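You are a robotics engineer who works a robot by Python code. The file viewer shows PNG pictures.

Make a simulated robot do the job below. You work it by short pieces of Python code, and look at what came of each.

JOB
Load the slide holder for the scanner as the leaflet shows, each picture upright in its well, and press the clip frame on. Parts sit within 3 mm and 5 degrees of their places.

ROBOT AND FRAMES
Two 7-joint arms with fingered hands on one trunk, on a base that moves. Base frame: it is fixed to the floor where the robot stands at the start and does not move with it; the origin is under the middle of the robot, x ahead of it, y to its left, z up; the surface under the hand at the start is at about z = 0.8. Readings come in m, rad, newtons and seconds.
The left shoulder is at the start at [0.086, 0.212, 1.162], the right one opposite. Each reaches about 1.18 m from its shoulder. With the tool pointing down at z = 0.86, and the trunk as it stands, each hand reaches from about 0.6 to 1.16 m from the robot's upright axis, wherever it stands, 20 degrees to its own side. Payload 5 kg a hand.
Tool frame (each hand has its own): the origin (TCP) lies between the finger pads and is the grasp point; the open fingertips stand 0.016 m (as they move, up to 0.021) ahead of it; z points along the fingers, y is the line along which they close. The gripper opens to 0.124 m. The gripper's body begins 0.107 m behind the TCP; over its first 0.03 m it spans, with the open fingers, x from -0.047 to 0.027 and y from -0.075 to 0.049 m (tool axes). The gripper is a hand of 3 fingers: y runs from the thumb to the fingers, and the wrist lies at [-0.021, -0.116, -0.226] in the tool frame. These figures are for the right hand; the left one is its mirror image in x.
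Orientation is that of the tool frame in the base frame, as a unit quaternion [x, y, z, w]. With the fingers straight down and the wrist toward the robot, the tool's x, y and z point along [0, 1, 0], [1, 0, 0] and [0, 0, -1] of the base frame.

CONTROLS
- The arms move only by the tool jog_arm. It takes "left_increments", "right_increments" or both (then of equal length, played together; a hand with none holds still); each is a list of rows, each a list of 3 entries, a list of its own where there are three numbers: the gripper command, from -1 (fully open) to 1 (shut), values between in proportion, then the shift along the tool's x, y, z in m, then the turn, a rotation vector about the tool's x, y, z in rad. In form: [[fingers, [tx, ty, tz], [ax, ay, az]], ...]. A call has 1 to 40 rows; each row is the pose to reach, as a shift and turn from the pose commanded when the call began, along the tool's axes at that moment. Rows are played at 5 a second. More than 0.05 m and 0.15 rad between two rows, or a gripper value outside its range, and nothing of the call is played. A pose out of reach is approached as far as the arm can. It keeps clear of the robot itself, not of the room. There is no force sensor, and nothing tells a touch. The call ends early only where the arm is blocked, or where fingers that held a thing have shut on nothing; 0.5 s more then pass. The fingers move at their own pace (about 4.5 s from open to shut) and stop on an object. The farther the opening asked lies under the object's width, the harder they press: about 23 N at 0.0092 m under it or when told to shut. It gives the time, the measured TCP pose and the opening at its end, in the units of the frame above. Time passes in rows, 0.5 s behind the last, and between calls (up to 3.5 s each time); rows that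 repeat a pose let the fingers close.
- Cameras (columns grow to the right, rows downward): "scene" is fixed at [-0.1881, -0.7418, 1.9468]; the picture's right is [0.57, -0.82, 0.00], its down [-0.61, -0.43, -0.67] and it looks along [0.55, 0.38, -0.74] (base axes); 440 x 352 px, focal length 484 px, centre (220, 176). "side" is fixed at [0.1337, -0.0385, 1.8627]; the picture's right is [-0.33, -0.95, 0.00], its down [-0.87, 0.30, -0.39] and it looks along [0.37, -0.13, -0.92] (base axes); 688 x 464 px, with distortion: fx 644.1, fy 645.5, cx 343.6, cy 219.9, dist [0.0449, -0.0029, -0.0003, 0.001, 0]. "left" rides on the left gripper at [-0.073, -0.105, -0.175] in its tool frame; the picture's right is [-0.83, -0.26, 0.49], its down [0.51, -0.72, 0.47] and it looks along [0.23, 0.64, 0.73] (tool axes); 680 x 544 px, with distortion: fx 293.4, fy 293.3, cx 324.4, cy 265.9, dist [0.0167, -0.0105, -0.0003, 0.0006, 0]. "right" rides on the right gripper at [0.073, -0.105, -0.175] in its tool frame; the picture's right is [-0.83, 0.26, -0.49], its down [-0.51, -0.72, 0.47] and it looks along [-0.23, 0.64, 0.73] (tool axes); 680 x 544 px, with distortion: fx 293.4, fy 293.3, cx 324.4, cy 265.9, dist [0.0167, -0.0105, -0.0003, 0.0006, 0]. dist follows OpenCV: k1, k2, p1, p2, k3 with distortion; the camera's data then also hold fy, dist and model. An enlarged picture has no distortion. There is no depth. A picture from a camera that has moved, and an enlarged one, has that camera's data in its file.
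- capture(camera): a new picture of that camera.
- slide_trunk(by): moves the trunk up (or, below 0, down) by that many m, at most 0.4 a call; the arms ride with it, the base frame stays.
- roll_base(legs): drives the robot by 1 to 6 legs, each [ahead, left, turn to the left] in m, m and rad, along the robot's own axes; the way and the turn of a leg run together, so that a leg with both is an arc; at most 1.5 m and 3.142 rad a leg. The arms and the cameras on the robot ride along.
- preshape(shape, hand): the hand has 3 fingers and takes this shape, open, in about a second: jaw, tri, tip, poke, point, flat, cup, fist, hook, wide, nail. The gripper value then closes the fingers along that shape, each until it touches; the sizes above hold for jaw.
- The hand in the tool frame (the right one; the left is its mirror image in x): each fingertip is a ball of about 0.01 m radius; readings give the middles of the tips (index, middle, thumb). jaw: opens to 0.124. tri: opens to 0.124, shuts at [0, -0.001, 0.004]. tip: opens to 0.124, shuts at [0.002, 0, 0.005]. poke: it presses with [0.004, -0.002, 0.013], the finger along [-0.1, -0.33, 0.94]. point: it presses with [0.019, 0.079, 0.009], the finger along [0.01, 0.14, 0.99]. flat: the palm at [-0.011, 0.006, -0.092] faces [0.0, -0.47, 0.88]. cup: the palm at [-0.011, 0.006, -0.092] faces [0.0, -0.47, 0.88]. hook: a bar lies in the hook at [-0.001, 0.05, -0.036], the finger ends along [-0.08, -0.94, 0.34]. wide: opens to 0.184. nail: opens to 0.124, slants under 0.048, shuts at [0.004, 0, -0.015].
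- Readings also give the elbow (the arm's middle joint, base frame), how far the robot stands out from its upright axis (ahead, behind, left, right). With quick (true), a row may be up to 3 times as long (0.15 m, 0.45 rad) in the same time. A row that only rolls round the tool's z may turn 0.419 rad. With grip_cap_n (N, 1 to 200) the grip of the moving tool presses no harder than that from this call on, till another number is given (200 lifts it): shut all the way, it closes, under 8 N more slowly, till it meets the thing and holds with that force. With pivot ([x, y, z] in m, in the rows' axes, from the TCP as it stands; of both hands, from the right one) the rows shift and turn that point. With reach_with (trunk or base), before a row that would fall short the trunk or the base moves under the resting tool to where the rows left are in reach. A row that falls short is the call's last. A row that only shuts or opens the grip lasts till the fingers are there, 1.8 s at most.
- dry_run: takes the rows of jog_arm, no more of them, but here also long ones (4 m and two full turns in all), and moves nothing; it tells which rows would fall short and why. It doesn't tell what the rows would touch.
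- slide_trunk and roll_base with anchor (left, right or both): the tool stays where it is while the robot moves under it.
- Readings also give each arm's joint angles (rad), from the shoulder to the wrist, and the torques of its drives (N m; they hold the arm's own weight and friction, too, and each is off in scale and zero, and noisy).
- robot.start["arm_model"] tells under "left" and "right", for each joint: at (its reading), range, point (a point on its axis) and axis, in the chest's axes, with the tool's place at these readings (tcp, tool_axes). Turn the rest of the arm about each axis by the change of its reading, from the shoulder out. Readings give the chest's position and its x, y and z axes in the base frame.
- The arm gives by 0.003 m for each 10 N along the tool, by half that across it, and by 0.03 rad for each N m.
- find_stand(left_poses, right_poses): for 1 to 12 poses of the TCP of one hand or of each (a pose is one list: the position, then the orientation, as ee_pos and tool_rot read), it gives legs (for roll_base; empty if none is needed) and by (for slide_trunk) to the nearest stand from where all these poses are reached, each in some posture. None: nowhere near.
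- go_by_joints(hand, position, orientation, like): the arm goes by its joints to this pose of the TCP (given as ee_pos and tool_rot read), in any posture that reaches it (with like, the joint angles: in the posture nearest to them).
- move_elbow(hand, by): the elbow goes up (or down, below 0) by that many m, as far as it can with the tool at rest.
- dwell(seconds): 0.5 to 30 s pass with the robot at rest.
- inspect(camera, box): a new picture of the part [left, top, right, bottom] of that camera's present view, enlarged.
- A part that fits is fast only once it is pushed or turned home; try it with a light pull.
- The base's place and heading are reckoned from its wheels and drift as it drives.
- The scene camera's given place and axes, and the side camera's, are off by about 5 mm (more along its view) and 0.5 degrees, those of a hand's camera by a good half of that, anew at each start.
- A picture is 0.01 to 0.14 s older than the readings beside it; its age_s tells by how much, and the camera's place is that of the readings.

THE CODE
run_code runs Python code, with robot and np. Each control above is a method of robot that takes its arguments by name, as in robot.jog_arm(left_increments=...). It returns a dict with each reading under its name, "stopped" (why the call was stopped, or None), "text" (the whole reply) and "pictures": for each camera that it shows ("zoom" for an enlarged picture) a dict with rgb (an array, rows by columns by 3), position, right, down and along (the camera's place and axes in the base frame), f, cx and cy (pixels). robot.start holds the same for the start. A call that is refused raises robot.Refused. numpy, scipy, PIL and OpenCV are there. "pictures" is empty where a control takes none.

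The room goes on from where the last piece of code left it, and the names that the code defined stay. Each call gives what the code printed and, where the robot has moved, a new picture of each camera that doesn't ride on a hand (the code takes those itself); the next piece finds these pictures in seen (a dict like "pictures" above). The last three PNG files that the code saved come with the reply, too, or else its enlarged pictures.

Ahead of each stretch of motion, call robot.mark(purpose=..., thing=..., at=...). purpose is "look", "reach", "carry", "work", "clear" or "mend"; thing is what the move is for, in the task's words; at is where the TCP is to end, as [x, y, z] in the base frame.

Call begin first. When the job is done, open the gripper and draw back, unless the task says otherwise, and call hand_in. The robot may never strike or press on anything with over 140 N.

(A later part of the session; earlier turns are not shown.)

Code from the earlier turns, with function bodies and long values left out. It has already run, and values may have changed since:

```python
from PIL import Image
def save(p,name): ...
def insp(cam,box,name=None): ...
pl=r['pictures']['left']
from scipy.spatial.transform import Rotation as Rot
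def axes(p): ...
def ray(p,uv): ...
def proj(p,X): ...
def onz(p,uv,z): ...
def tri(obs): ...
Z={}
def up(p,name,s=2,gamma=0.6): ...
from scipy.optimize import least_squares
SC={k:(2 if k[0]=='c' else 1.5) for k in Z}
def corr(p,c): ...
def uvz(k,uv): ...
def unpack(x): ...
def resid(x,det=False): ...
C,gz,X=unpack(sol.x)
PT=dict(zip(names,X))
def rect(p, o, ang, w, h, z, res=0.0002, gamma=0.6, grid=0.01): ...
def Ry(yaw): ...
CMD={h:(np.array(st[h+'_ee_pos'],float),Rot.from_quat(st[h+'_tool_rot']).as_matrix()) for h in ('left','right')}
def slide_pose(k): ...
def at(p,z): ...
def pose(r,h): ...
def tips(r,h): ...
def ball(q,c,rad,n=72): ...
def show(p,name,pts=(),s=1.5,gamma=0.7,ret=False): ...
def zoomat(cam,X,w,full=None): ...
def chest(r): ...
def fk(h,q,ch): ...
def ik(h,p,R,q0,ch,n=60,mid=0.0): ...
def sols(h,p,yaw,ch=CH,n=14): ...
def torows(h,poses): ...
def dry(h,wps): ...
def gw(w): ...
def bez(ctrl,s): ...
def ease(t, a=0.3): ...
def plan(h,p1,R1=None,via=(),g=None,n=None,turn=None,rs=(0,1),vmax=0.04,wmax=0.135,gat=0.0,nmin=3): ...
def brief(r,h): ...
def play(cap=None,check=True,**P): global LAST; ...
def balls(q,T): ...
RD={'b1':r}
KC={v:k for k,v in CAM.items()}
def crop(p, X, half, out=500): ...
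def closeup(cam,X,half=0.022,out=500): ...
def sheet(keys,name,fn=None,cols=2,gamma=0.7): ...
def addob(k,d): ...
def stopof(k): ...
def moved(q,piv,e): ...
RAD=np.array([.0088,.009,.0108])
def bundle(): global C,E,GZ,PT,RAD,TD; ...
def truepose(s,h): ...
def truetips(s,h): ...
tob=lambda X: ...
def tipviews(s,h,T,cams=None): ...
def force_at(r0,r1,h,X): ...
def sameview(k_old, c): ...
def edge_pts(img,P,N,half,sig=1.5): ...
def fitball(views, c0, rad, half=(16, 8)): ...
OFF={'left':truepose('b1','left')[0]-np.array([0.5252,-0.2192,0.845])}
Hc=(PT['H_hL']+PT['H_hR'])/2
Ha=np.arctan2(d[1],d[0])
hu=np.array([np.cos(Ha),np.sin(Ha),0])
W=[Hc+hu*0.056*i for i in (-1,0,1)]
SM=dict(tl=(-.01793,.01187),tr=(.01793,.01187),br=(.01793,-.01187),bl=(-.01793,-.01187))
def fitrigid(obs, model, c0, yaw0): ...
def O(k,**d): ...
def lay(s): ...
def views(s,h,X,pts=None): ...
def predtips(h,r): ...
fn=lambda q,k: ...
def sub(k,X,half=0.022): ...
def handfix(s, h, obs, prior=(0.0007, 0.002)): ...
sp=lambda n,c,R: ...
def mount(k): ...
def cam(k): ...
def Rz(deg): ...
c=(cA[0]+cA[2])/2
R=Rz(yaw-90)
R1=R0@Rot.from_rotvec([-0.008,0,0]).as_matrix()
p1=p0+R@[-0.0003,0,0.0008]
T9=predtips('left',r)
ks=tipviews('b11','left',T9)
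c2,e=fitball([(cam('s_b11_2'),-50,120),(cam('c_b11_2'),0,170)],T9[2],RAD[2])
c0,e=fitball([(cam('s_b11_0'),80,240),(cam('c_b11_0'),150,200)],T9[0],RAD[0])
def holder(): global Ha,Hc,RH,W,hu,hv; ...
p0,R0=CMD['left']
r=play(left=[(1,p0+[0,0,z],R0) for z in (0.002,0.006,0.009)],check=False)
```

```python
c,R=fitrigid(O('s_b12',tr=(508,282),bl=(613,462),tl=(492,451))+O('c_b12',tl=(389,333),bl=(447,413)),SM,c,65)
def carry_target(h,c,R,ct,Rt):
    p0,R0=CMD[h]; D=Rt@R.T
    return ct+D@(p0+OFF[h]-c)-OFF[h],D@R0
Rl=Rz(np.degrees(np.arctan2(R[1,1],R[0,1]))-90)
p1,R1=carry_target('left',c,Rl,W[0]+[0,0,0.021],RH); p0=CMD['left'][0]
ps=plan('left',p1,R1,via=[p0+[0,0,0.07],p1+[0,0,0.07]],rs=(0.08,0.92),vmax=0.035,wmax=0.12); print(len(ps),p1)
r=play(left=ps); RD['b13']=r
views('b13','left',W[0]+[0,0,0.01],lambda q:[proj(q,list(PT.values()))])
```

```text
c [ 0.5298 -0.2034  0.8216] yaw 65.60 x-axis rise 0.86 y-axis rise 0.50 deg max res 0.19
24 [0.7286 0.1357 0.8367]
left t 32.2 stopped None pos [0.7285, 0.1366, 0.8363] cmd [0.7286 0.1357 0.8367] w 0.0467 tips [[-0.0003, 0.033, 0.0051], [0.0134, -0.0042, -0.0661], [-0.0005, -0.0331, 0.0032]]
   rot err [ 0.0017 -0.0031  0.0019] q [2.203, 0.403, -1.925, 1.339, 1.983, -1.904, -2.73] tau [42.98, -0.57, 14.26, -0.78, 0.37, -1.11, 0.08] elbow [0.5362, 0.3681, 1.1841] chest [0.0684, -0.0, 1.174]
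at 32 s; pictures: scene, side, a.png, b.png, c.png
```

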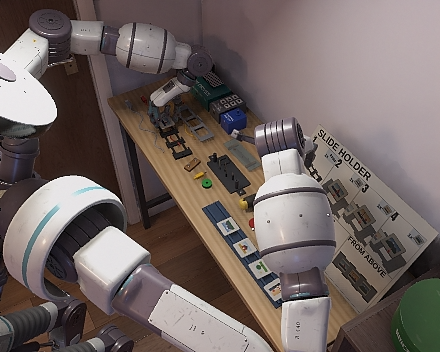

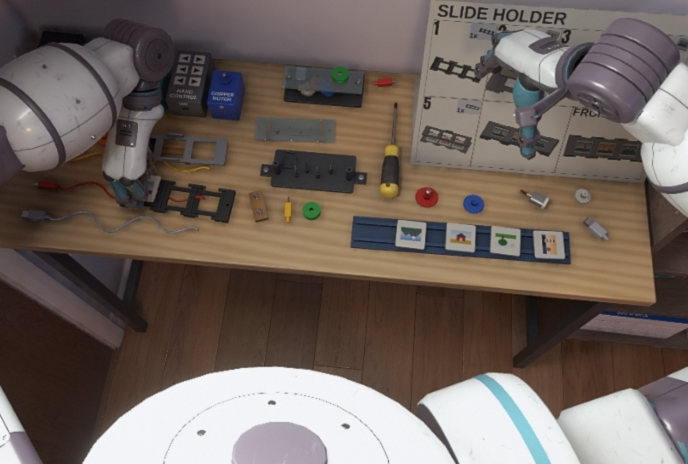

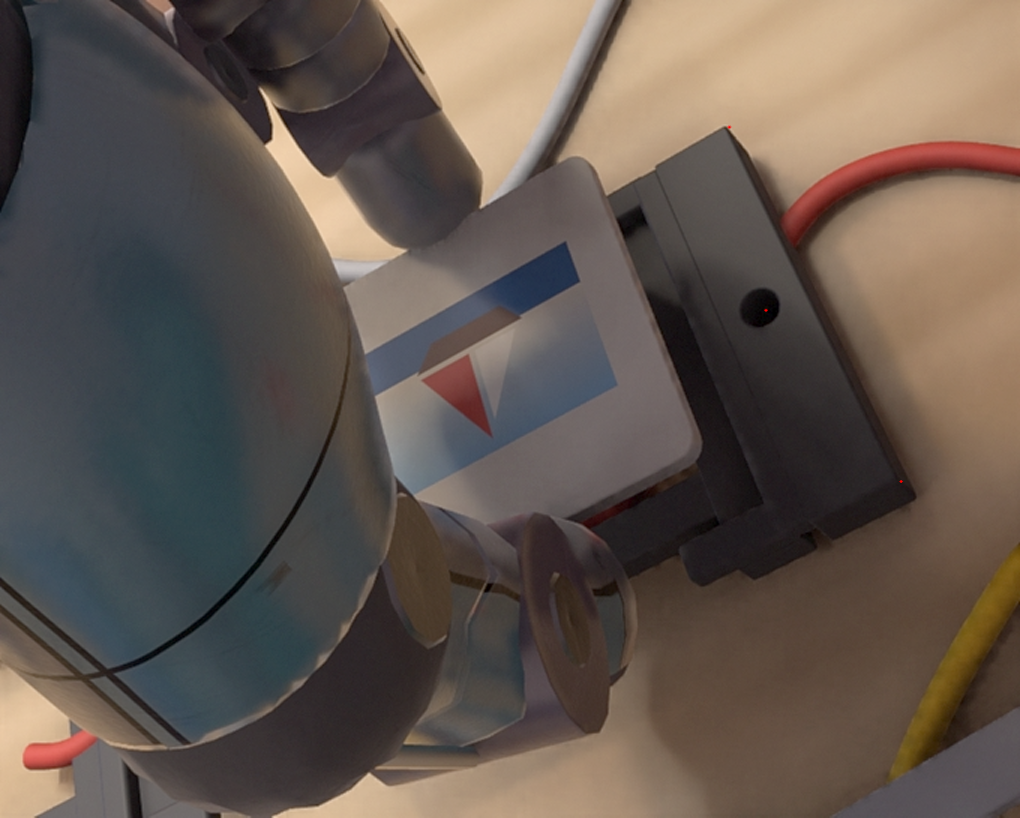

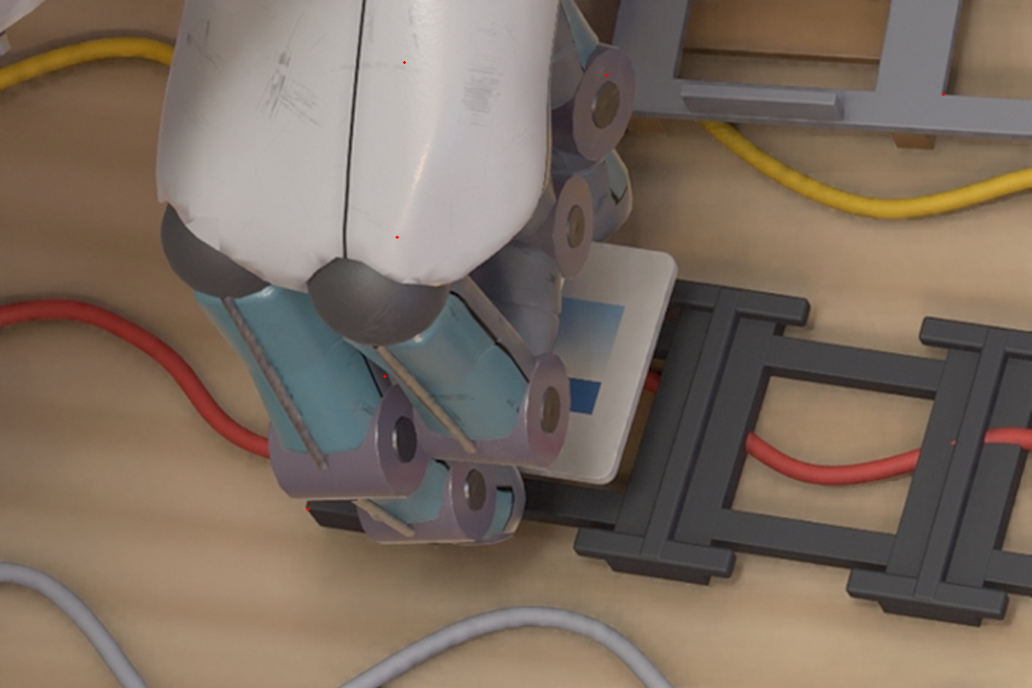

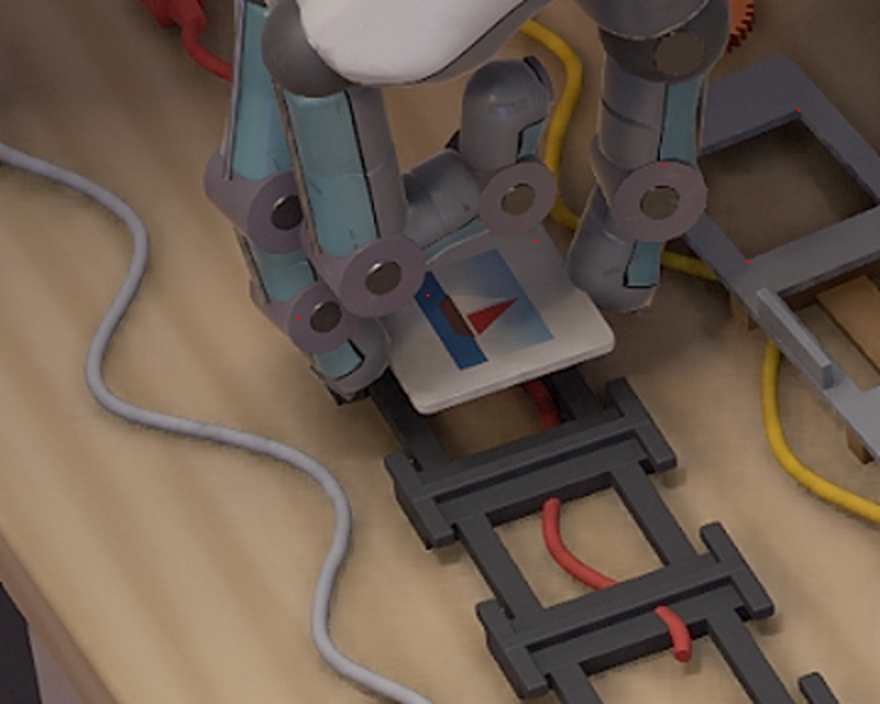

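```python
handfix('b13','left',[('l_b13',PT['H_NL'],(726,127)),('l_b13',PT['H_hL'],(760,307))])
o1=O('s_b13',tr=(624,306),br=(594,414))+O('c_b13',tr=(553,339),br=(462,369),tl=(497,250))
c,R=fitrigid(o1,SM,W[0],-28); print((c-W[0])@RH*1000, np.degrees(Ha)+90)
c,R=fitrigid(o1+O('l_b13',bl=(567,241),tl=(617,386)),SM,W[0],-28); print((c-W[0])@RH*1000)
T9=truetips('b13','left'); print((T9-W[0])@RH*1000); ks=tipviews('b13','left',T9)
def outline(c,R,hx=0.025,hy=0.025,n=20,z=0):
    t=np.linspace(-1,1,n); o=np.ones(n)
    P=np.r_[np.c_[t*hx,o*hy],np.c_[t*hx,-o*hy],np.c_[o*hx,t*hy],np.c_[-o*hx,t*hy]]
    return c+np.c_[P,np.full(len(P),z)]@R.T
c0,c2=T9[0],T9[2]
sheet(ks[2:],'d.png',fn,gamma=0.5)
for k,nm in [('l_b13','a.png'),('s_b13','b.png')]:
    q=cam(k); show(Z[k],nm,[proj(q,outline(c,R)),proj(q,outline(W[0],RH,.0258,.0258)),proj(q,outline(c,R,.01793,.01187,8))],gamma=0.5)
```

```text
E [0.0008 0.0001 0.0001 0.0005 0.0004 0.0002] max res 1.2 true-cmd [ 0.0007  0.0011 -0.0003] [ 0.0023 -0.0027  0.0021]
c [0.7286 0.1379 0.8312] yaw -28.08 x-axis rise 1.12 y-axis rise 0.73 deg max res 0.88
[-0.9305  1.0384 22.6118] -28.34734987925863
c [0.7287 0.1379 0.8312] yaw -28.38 x-axis rise 0.89 y-axis rise 0.80 deg max res 1.17
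[-1.035  1.127 22.572]
[[ -0.6185 -31.0107  24.0683]
 [ 13.3462   9.0438  93.6499]
 [ -0.7599  35.1121  23.2767]]
at 32 s; pictures: d.png, a.png, b.png
```

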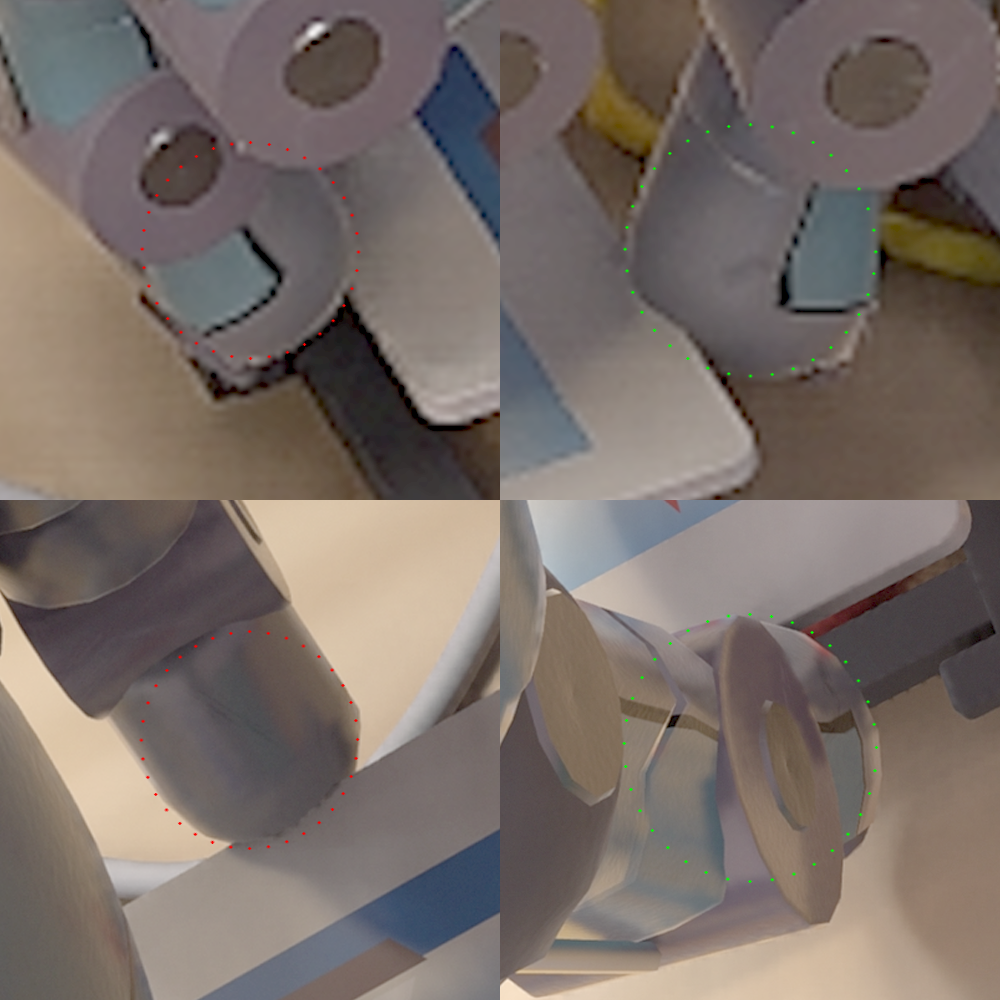

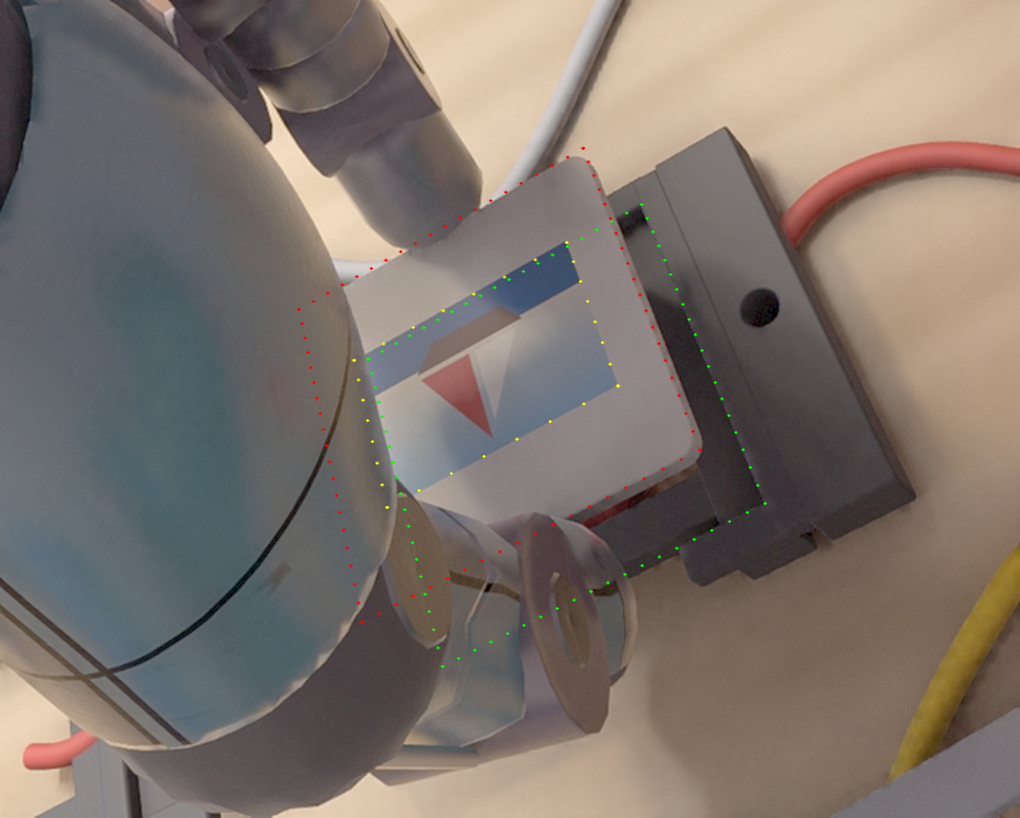

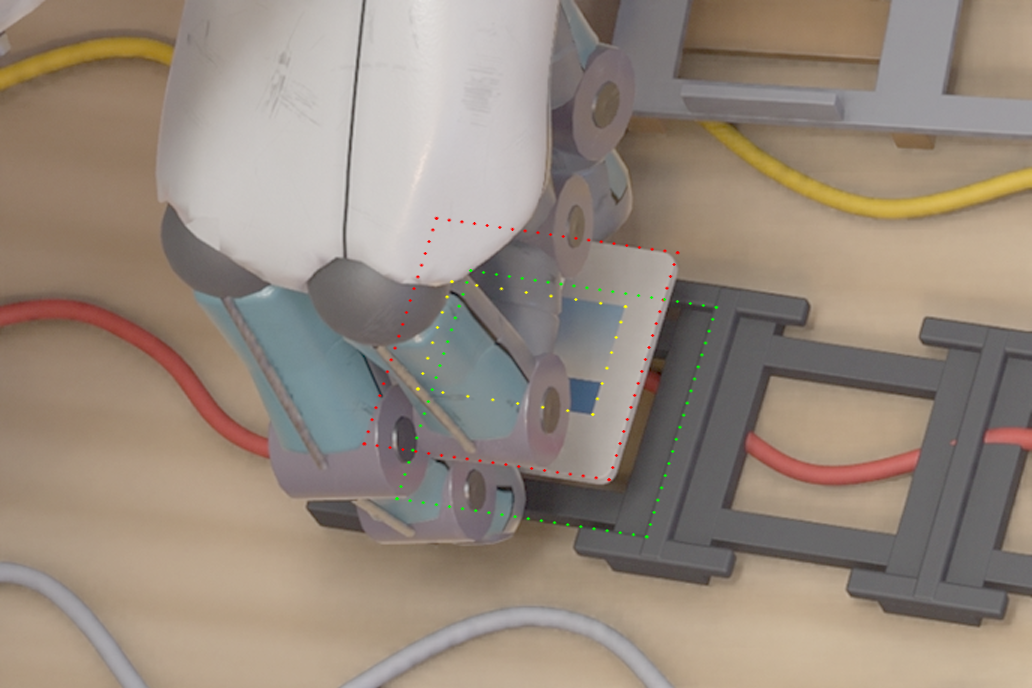

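```python
OFF['left']=truepose('b13','left')[0]-CMD['left'][0]
p0,R0=CMD['left']; p1,R1=carry_target('left',c,R,W[0]+[0,0,0.0042],RH)
r=play(left=plan('left',p1,R1,via=[p0+(p1-p0)*[1,1,0.3]],n=6),check=False); RD['b14']=r
print(force_at(RD['b13'],r,'left',p1))
cp=W[0]+[0,0,0.0042]
views('b14','left',W[0],lambda q:[proj(q,[PT['H_hL']])])
```

```text
left t 33.8 stopped None pos [0.7261, 0.136, 0.8179] cmd [0.7271 0.1352 0.8183] w 0.0467 tips [[-0.0003, 0.033, 0.0051], [0.0134, -0.0042, -0.0661], [-0.0005, -0.0331, 0.0032]]
   rot err [ 0.0009 -0.0056 -0.0009] q [2.178, 0.389, -1.93, 1.326, 1.962, -1.899, -2.723] tau [42.76, -0.8, 14.2, -0.34, 0.36, -1.11, 0.03] elbow [0.5416, 0.3622, 1.1702] chest [0.0682, 0.0002, 1.174]
(array([0.1595, 0.0394, 0.2633]), array([-0.0081,  0.3844, -0.0738, -0.9221,  0.6577,  0.4055,  1.4498]))
at 34 s; pictures: scene, side, a.png, b.png, c.png
```

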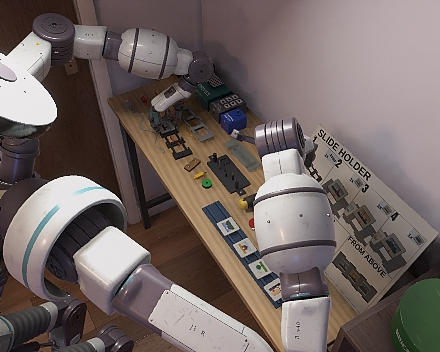

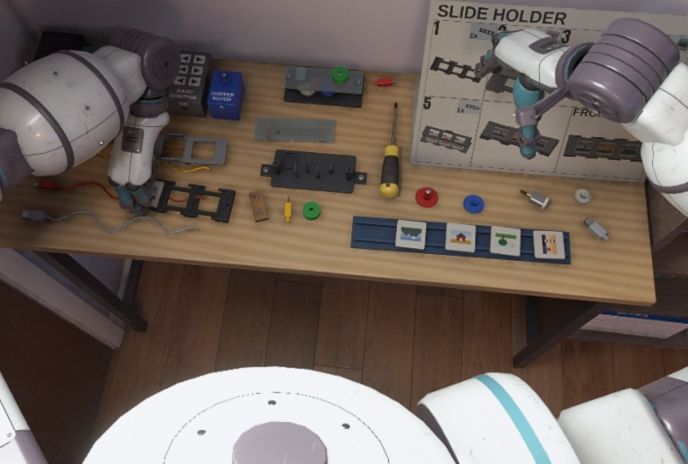

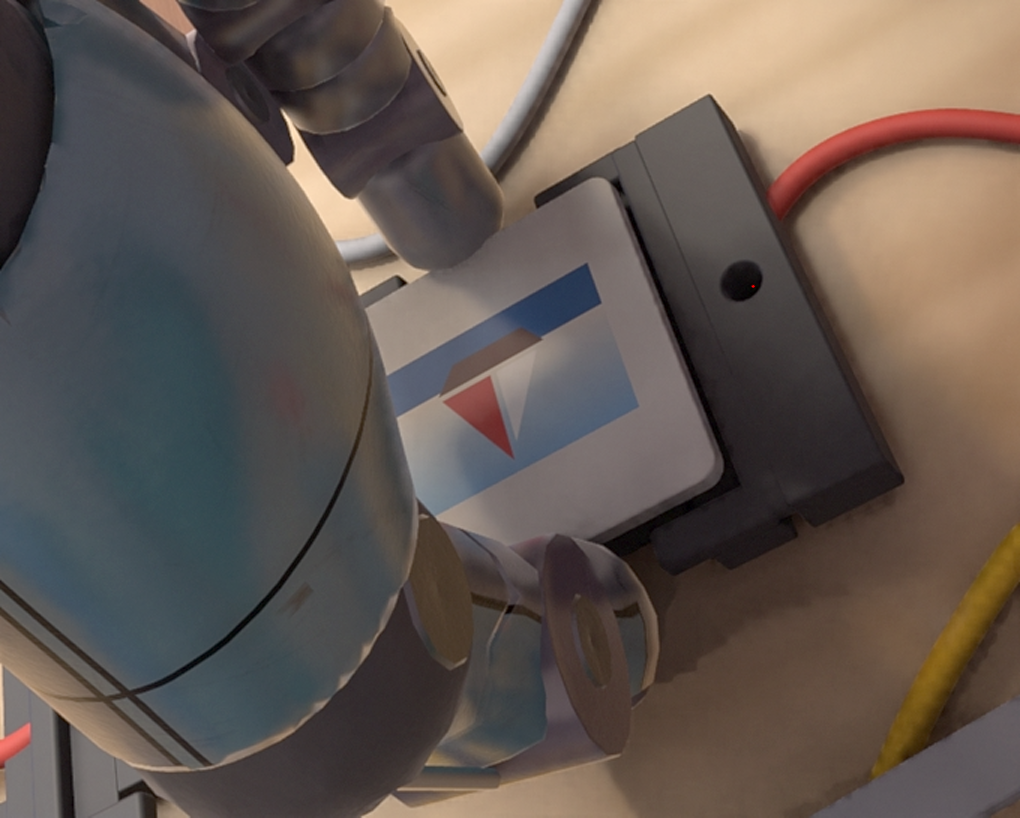

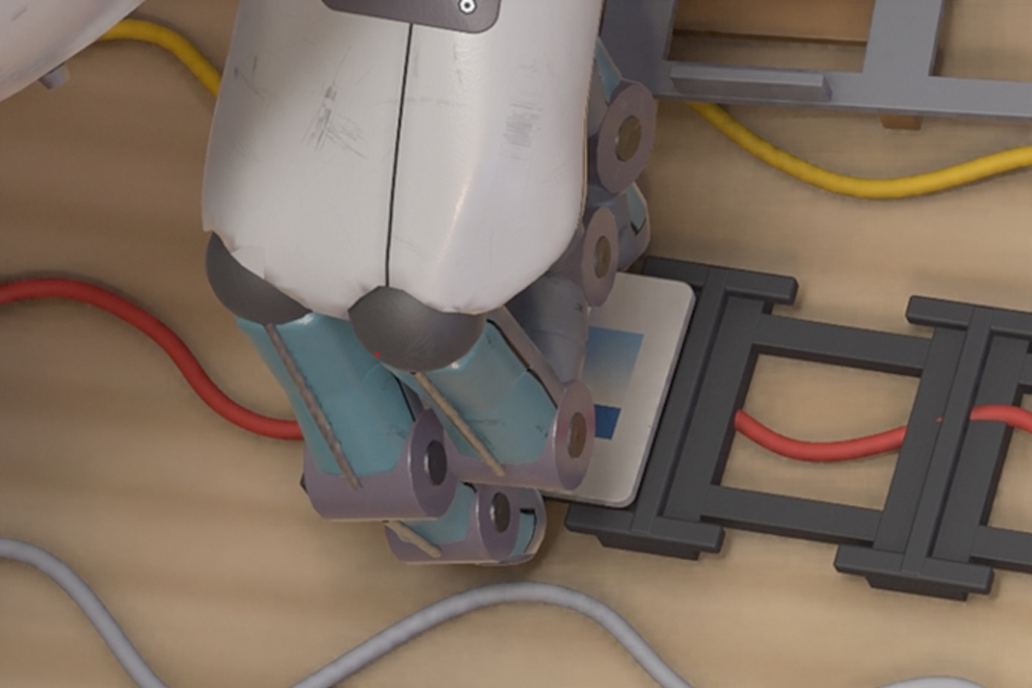

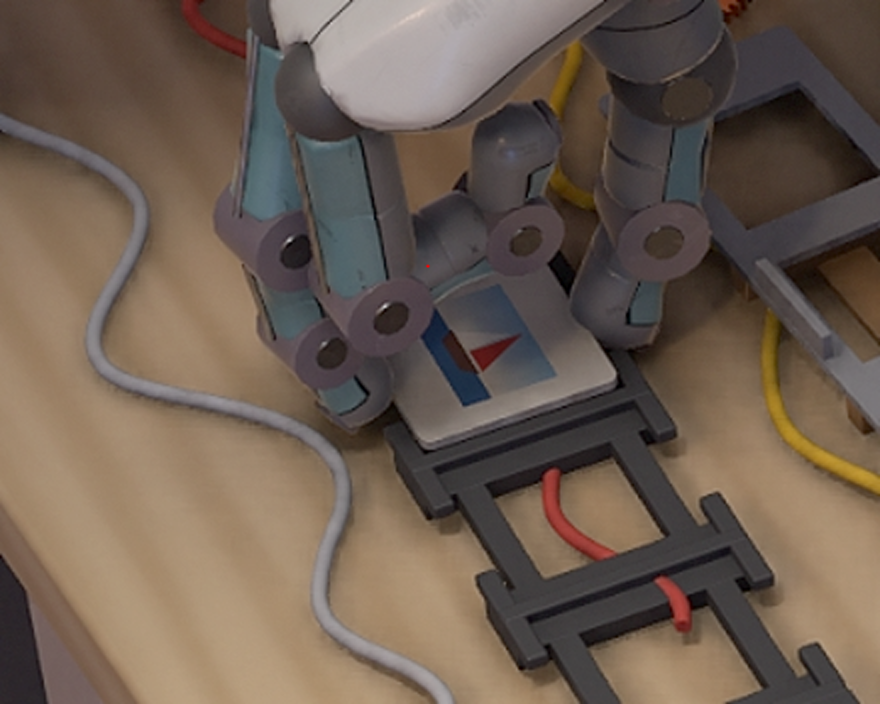

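```python
handfix('b14','left',[('l_b14',PT['H_NL'],(709,94)),('l_b14',PT['H_hL'],(741.5,281))])
o1=O('s_b14',tr=(644,334),br=(612,440))+O('c_b14',tr=(556,376),br=(464,407),tl=(499,284))
c,R=fitrigid(o1,SM,W[0],-28); print((c-W[0])@RH*1000, np.degrees(Ha)+90)
c,R=fitrigid(o1+O('l_b14',bl=(587,263),tl=(638,407)),SM,W[0],-28); print((c-W[0])@RH*1000)
for k,nm in [('l_b14','a.png'),('s_b14','b.png'),('c_b14','c.png')]:
    q=crop(cam(k),W[0],0.045,700); show(q,nm,[proj(q,outline(c,R)),proj(q,outline(W[0],RH,.0258,.0258)),proj(q,outline(c,R,.01793,.01187,8))],gamma=0.5,s=1)
```

```text
E [ 0.0013  0.0004 -0.0005  0.0001  0.0003  0.0001] max res 1.9 true-cmd [ 0.0003  0.0012 -0.001 ] [ 0.001  -0.0053 -0.0008]
c [0.7267 0.1376 0.8123] yaw -28.50 x-axis rise -0.29 y-axis rise 0.79 deg max res 0.54
[ 0.1822 -0.5102  3.7336] -28.34734987925863
c [0.7268 0.1376 0.8122] yaw -28.58 x-axis rise -0.34 y-axis rise 0.37 deg max res 0.64
[ 0.1263 -0.4293  3.6496]
at 34 s; pictures: a.png, b.png, c.png
```

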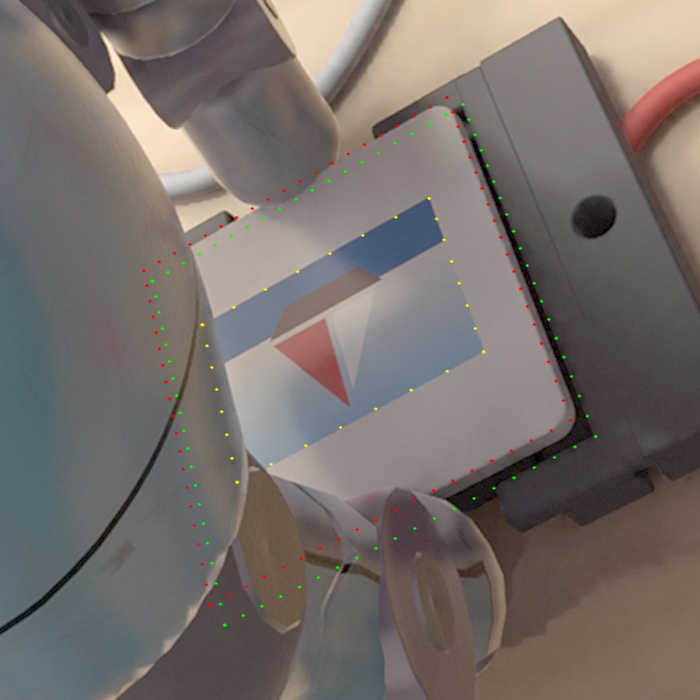

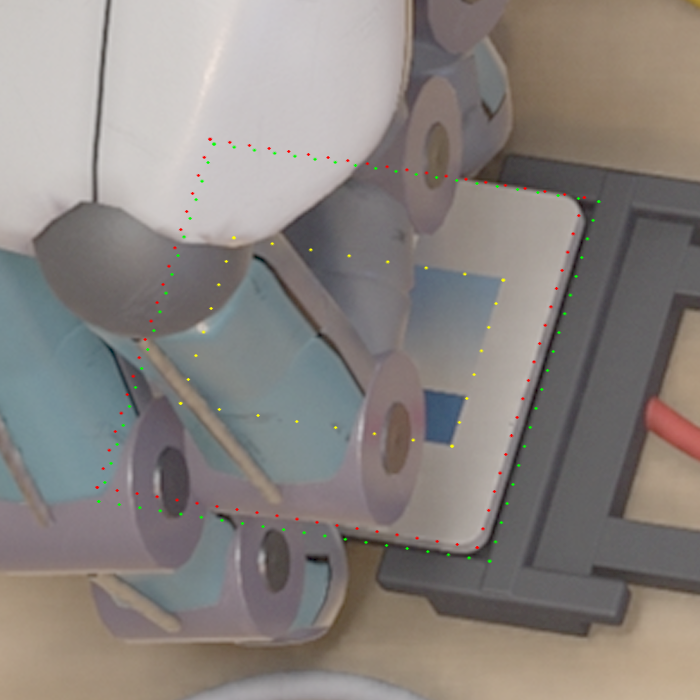

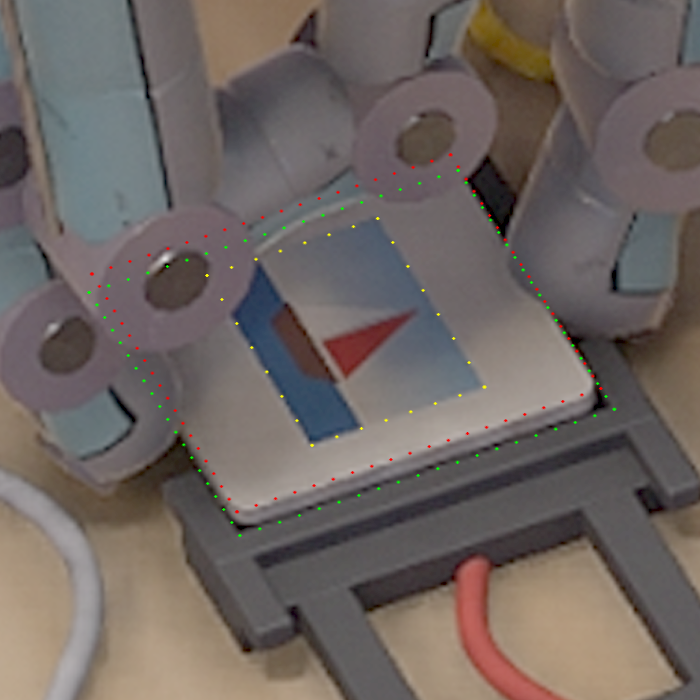

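```python
p0,R0=CMD['left']; R1=Rz(0.2)@R0
ps=[(1,p0+RH@[-0.00012,0.00045,-z],R1) for z in (0.0004,0.0015,0.0024,0.0027)]
r=play(left=ps,check=False); RD['b15']=r
print(force_at(RD['b14'],r,'left',p1))
def trio(s,h,X,name='a.png',half=0.045,out=520,pts=None,gamma=0.55):
    ks=[]
    for c_ in (h,'side','scene'):
        k=KC[c_]+'_'+s+'_t'; Z[k]=closeup(c_,X,half,out); SC[k]=1; ks.append(k)
    sheet(ks,name,(lambda q,k:pts(cam(k))) if pts else None,cols=3,gamma=gamma)
trio('b15','left',W[0],out=500)
```

```text
left t 34.7 stopped None pos [0.7262, 0.1358, 0.8175] cmd [0.7275 0.1351 0.8156] w 0.0472 tips [[-0.0003, 0.033, 0.0051], [0.0134, -0.0042, -0.0661], [-0.0005, -0.0331, 0.0032]]
   rot err [ 0.0002 -0.0084 -0.0027] q [2.176, 0.391, -1.93, 1.328, 1.958, -1.895, -2.721] tau [41.12, -0.52, 13.17, -0.6, 0.29, -0.73, -0.01] elbow [0.5403, 0.3632, 1.1725] chest [0.0679, -0.0, 1.1741]
(array([-0.1173,  0.0277,  2.8531]), array([-0.3039, -0.5959,  0.3863,  0.8509, -0.3934, -0.1446, -0.0207]))
at 35 s; pictures: scene, side, a.png
```

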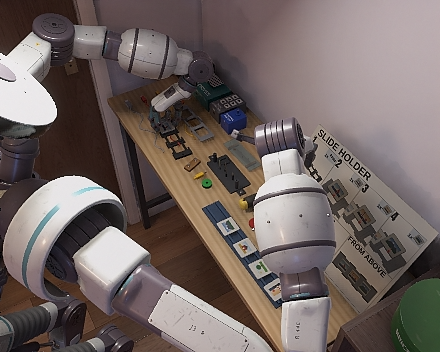

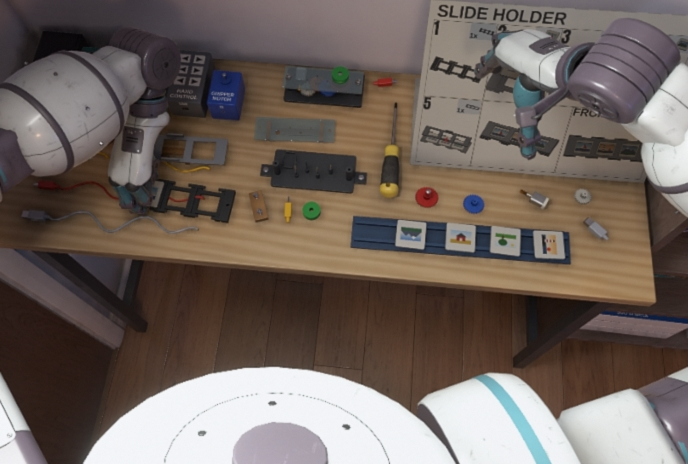

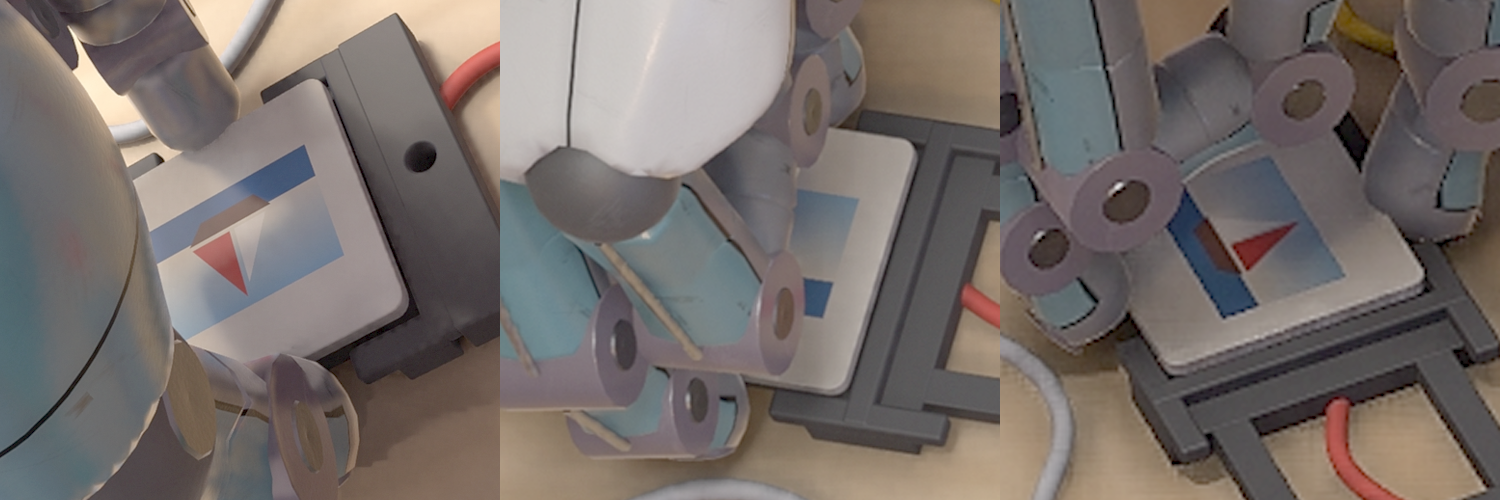

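```python
def OT(s,h,**d):
    # points read from the three-tile sheet: name -> list of (u,v)
    out=[]
    for n,L_ in d.items():
        for u,v in L_:
            k=[KC[h],'s','c'][int(u//500)]+'_'+s+'_t'; out.append((cam(k),n,np.array([u%500,v],float)))
    return out
handfix('b15','left',[('l_b15_t',PT['H_NL'],(394,12)),('l_b15_t',PT['H_hL'],(420.5,157))])
c,R=fitrigid(OT('b15','left',tr=[(860,200),(1346,277)],br=[(823,319),(1222,319)],tl=[(344,254),(1270,156)],bl=[(305,144)]),SM,W[0],-28); print((c-W[0])@RH*1000)
```

```text
E [ 0.0003  0.0007 -0.0005 -0.0004 -0.0004 -0.0003] max res 1.0 true-cmd [-0.0011  0.0015  0.0014] [-0.0002 -0.0087 -0.0029]
c [0.7266 0.1377 0.8124] yaw -28.23 x-axis rise -1.28 y-axis rise 0.13 deg max res 2.43
[ 0.1712 -0.6377  3.7709]
at 35 s; pictures: none, as the robot has not moved
```

```python
p0,R0=CMD['left']; p1=p0+RH@[0,-0.0002,0.0025]; go=gw(0.056)
r=play(left=[(1,p0+(p1-p0)*0.7,R0),(1,p1,R0),(1,p1,R0),(go,p1,R0),(go,p1,R0)],check=False); RD['b16']=r
print(force_at(RD['b14'],r,'left',p1))
trio('b16','left',W[0],out=500)
```

```text
left t 36.7 stopped None pos [0.7261, 0.1358, 0.8179] cmd [0.7274 0.1352 0.8181] w 0.0552 tips [[-0.0001, 0.0369, 0.005], [0.0134, -0.0042, -0.0661], [-0.0004, -0.0383, 0.0031]]
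   rot err [-0.0001 -0.0039 -0.0026] q [2.176, 0.389, -1.929, 1.326, 1.96, -1.901, -2.723] tau [42.9, -1.09, 13.73, -0.67, 0.33, -1.15, 0.06] elbow [0.5407, 0.3614, 1.1696] chest [0.0683, 0.0001, 1.174]
(array([ 0.0084, -0.2763,  0.0519]), array([-0.3525,  0.9246,  0.8932,  0.6933, -0.2256, -0.0827, -0.6102]))
at 37 s; pictures: scene, side, a.png
```

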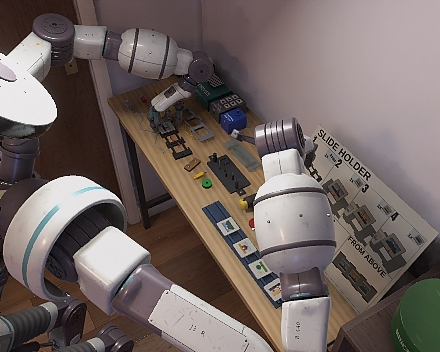

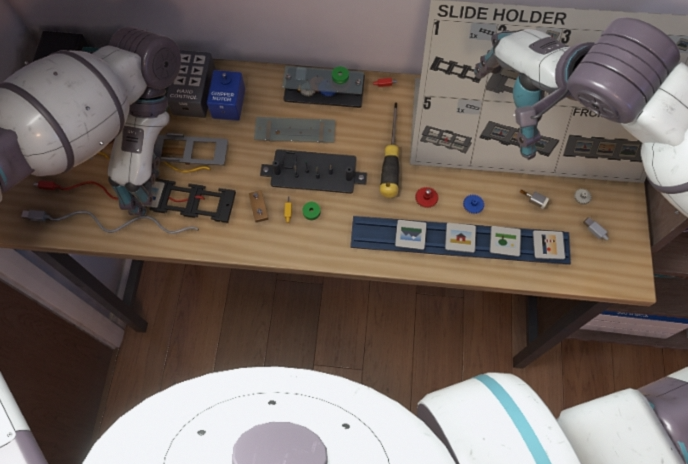

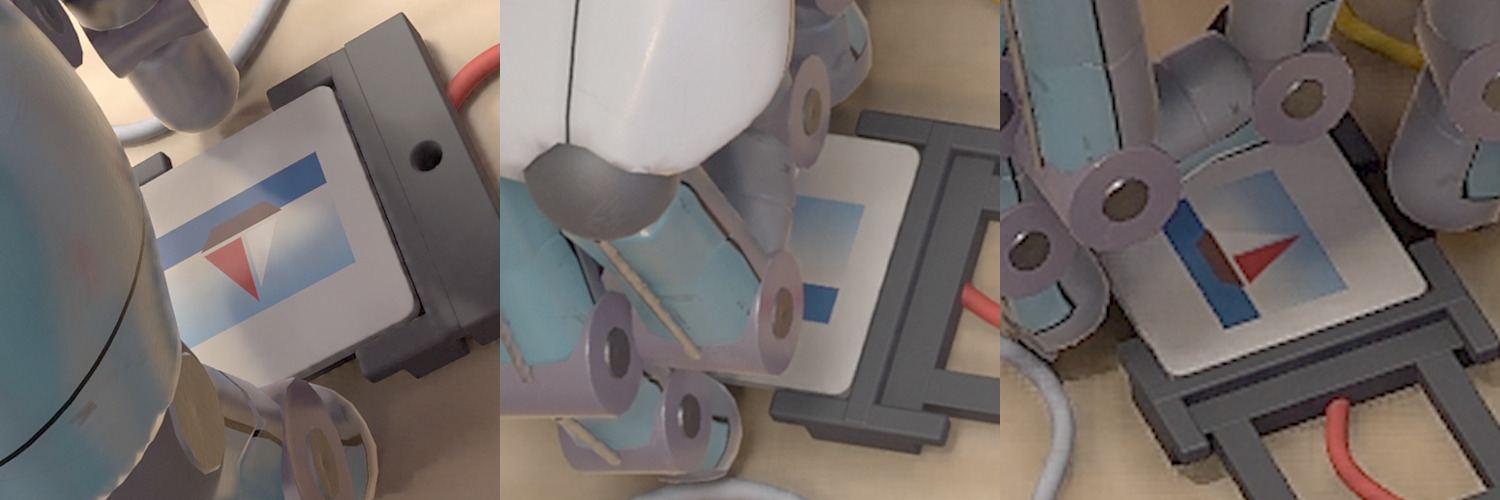

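```python
handfix('b16','left',[('l_b16_t',PT['H_NL'],(400,11)),('l_b16_t',PT['H_hL'],(426,156))])
c,R=fitrigid(OT('b16','left',tr=[(865,206),(1350,289)],br=[(829,324),(1225,329)],tl=[(355,262),(1272,168)],bl=[(316,151)]),SM,W[0],-28); print((c-W[0])@RH*1000)
S0=corr(robot.start['pictures']['side'],C['s']); C0=corr(robot.start['pictures']['scene'],C['c'])
print('desk left corners',onz(C0,[(108,98),(176,76)],0.80))
print('door handle',tri([(C0,(68,62)),(corr(pl,C['l']),(120,535))]))
p=robot.capture(camera='left')['pictures']['left']; show(p,'a.png')
```

```text
E [-0.0003 -0.     -0.0002 -0.0003 -0.0003  0.0001] max res 0.7 true-cmd [-0.0015  0.0006 -0.0004] [-0.0004 -0.0042 -0.0025]
c [0.7262 0.1368 0.8105] yaw -28.52 x-axis rise -0.74 y-axis rise -0.46 deg max res 2.37
[ 1.1447 -0.6039  1.8875]
desk left corners [[0.7372 0.4261 0.8   ]
 [0.9876 0.3005 0.8   ]]
door handle (array([0.6635, 0.5055, 0.9883]), [np.float64(0.015321230604773889), np.float64(0.015321230604773533)])
at 37 s; pictures: a.png
```

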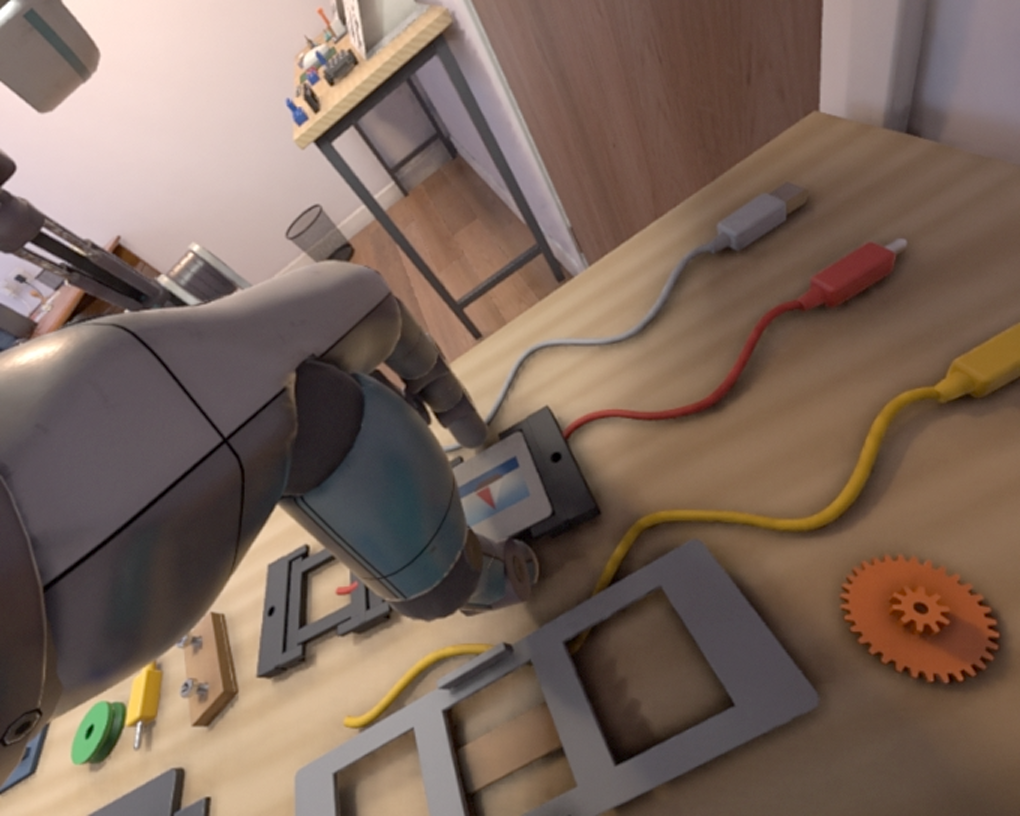

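```python
def rectmodel(hx,hy,z=0,cx=0,cy=0,step=0.0012,m=0.001):
    P=[];D=[]
    for sg in (-1,1):
        for t in np.arange(-hx+m,hx-m+1e-9,step): P.append([cx+t,cy+sg*hy,z]); D.append([1,0,0])
        for t in np.arange(-hy+m,hy-m+1e-9,step): P.append([cx+sg*hx,cy+t,z]); D.append([0,1,0])
    return np.array(P),np.array(D,float)
PIC=rectmodel(.01793,.01187)
def edgefit(qs,model,c,R,halves=(8,5,3,2),wmin=0.04,quiet=False,flat=False):
    P,D=model
    for hf in halves:
        obs=[]
        for q in qs:
            u=proj(q,c+P@R.T); t=proj(q,c+(P+D*0.001)@R.T)-u; t/=np.linalg.norm(t,axis=1,keepdims=True); N=np.c_[-t[:,1],t[:,0]]
            e,w=edge_pts(q['rgb'],u,N,hf,sig=0.8); Hh,Ww=q['rgb'].shape[:2]
            m=(w>wmin)&(u[:,0]>3)&(u[:,1]>3)&(u[:,0]<Ww-3)&(u[:,1]<Hh-3); obs.append((q,P[m],e[m],N[m]))
        def f(x):
            Rr=Rot.from_rotvec(x[3:]).as_matrix()@R
            return np.concatenate([((proj(q,c+x[:3]+p@Rr.T)-e)*N).sum(1)/0.5 for q,p,e,N in obs]+[x[:3]/0.003,x[3:]/([1e-5,1e-5,0.05] if flat else 0.05)])
        s=least_squares(f,np.zeros(6),loss='cauchy',x_scale=[0.001]*3+[0.03]*3)
        c=c+s.x[:3]; R=Rot.from_rotvec(s.x[3:]).as_matrix()@R
    if not quiet: print('edgefit c',c,'yaw %.2f'%np.degrees(np.arctan2(R[1,1],R[0,1])),'rise x %.2f y %.2f'%tuple(np.degrees(np.arcsin(R[2,:2]))),'inliers',int((np.abs(s.fun)<1.5).sum()),'of',len(s.fun))
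    return c,R
views('b16','left',W[0])
for s_,cc in [('b14',W[0]+[0,0,.0037]),('b16',W[0]+[0,0,.001])]:
    c,R=edgefit([cam('s_'+s_),cam('c_'+s_)],PIC,cc,RH); print((c-W[0])@RH*1000)
c,R=edgefit([cam('s_b16'),cam('c_b16'),cam('l_b16')],PIC,c,R); print((c-W[0])@RH*1000)
for k,nm in [('l_b16','a.png'),('s_b16','b.png'),('c_b16','c.png')]:
    q=crop(cam(k),W[0],0.045,800); show(q,nm,[proj(q,outline(c,R,n=8)),proj(q,outline(W[0],RH,.0258,.0258,n=8)),proj(q,outline(c,R,.01793,.01187,5)),proj(q,outline(W[1],RH,.0258,.0258,n=12))],gamma=0.5,s=1)
```

```text
edgefit c [0.7269 0.1378 0.8123] yaw -28.39 rise x -0.95 y 0.45 inliers 130 of 137
[-0.0898 -0.4184  3.6921]
edgefit c [0.7268 0.1374 0.8093] yaw -28.46 rise x 0.18 y 0.80 inliers 131 of 135
[ 0.3384 -0.2837  0.7211]
edgefit c [0.7262 0.1372 0.8107] yaw -28.64 rise x -0.34 y 0.15 inliers 161 of 184
[ 0.8177 -0.7664  2.1534]
at 37 s; pictures: a.png, b.png, c.png
```

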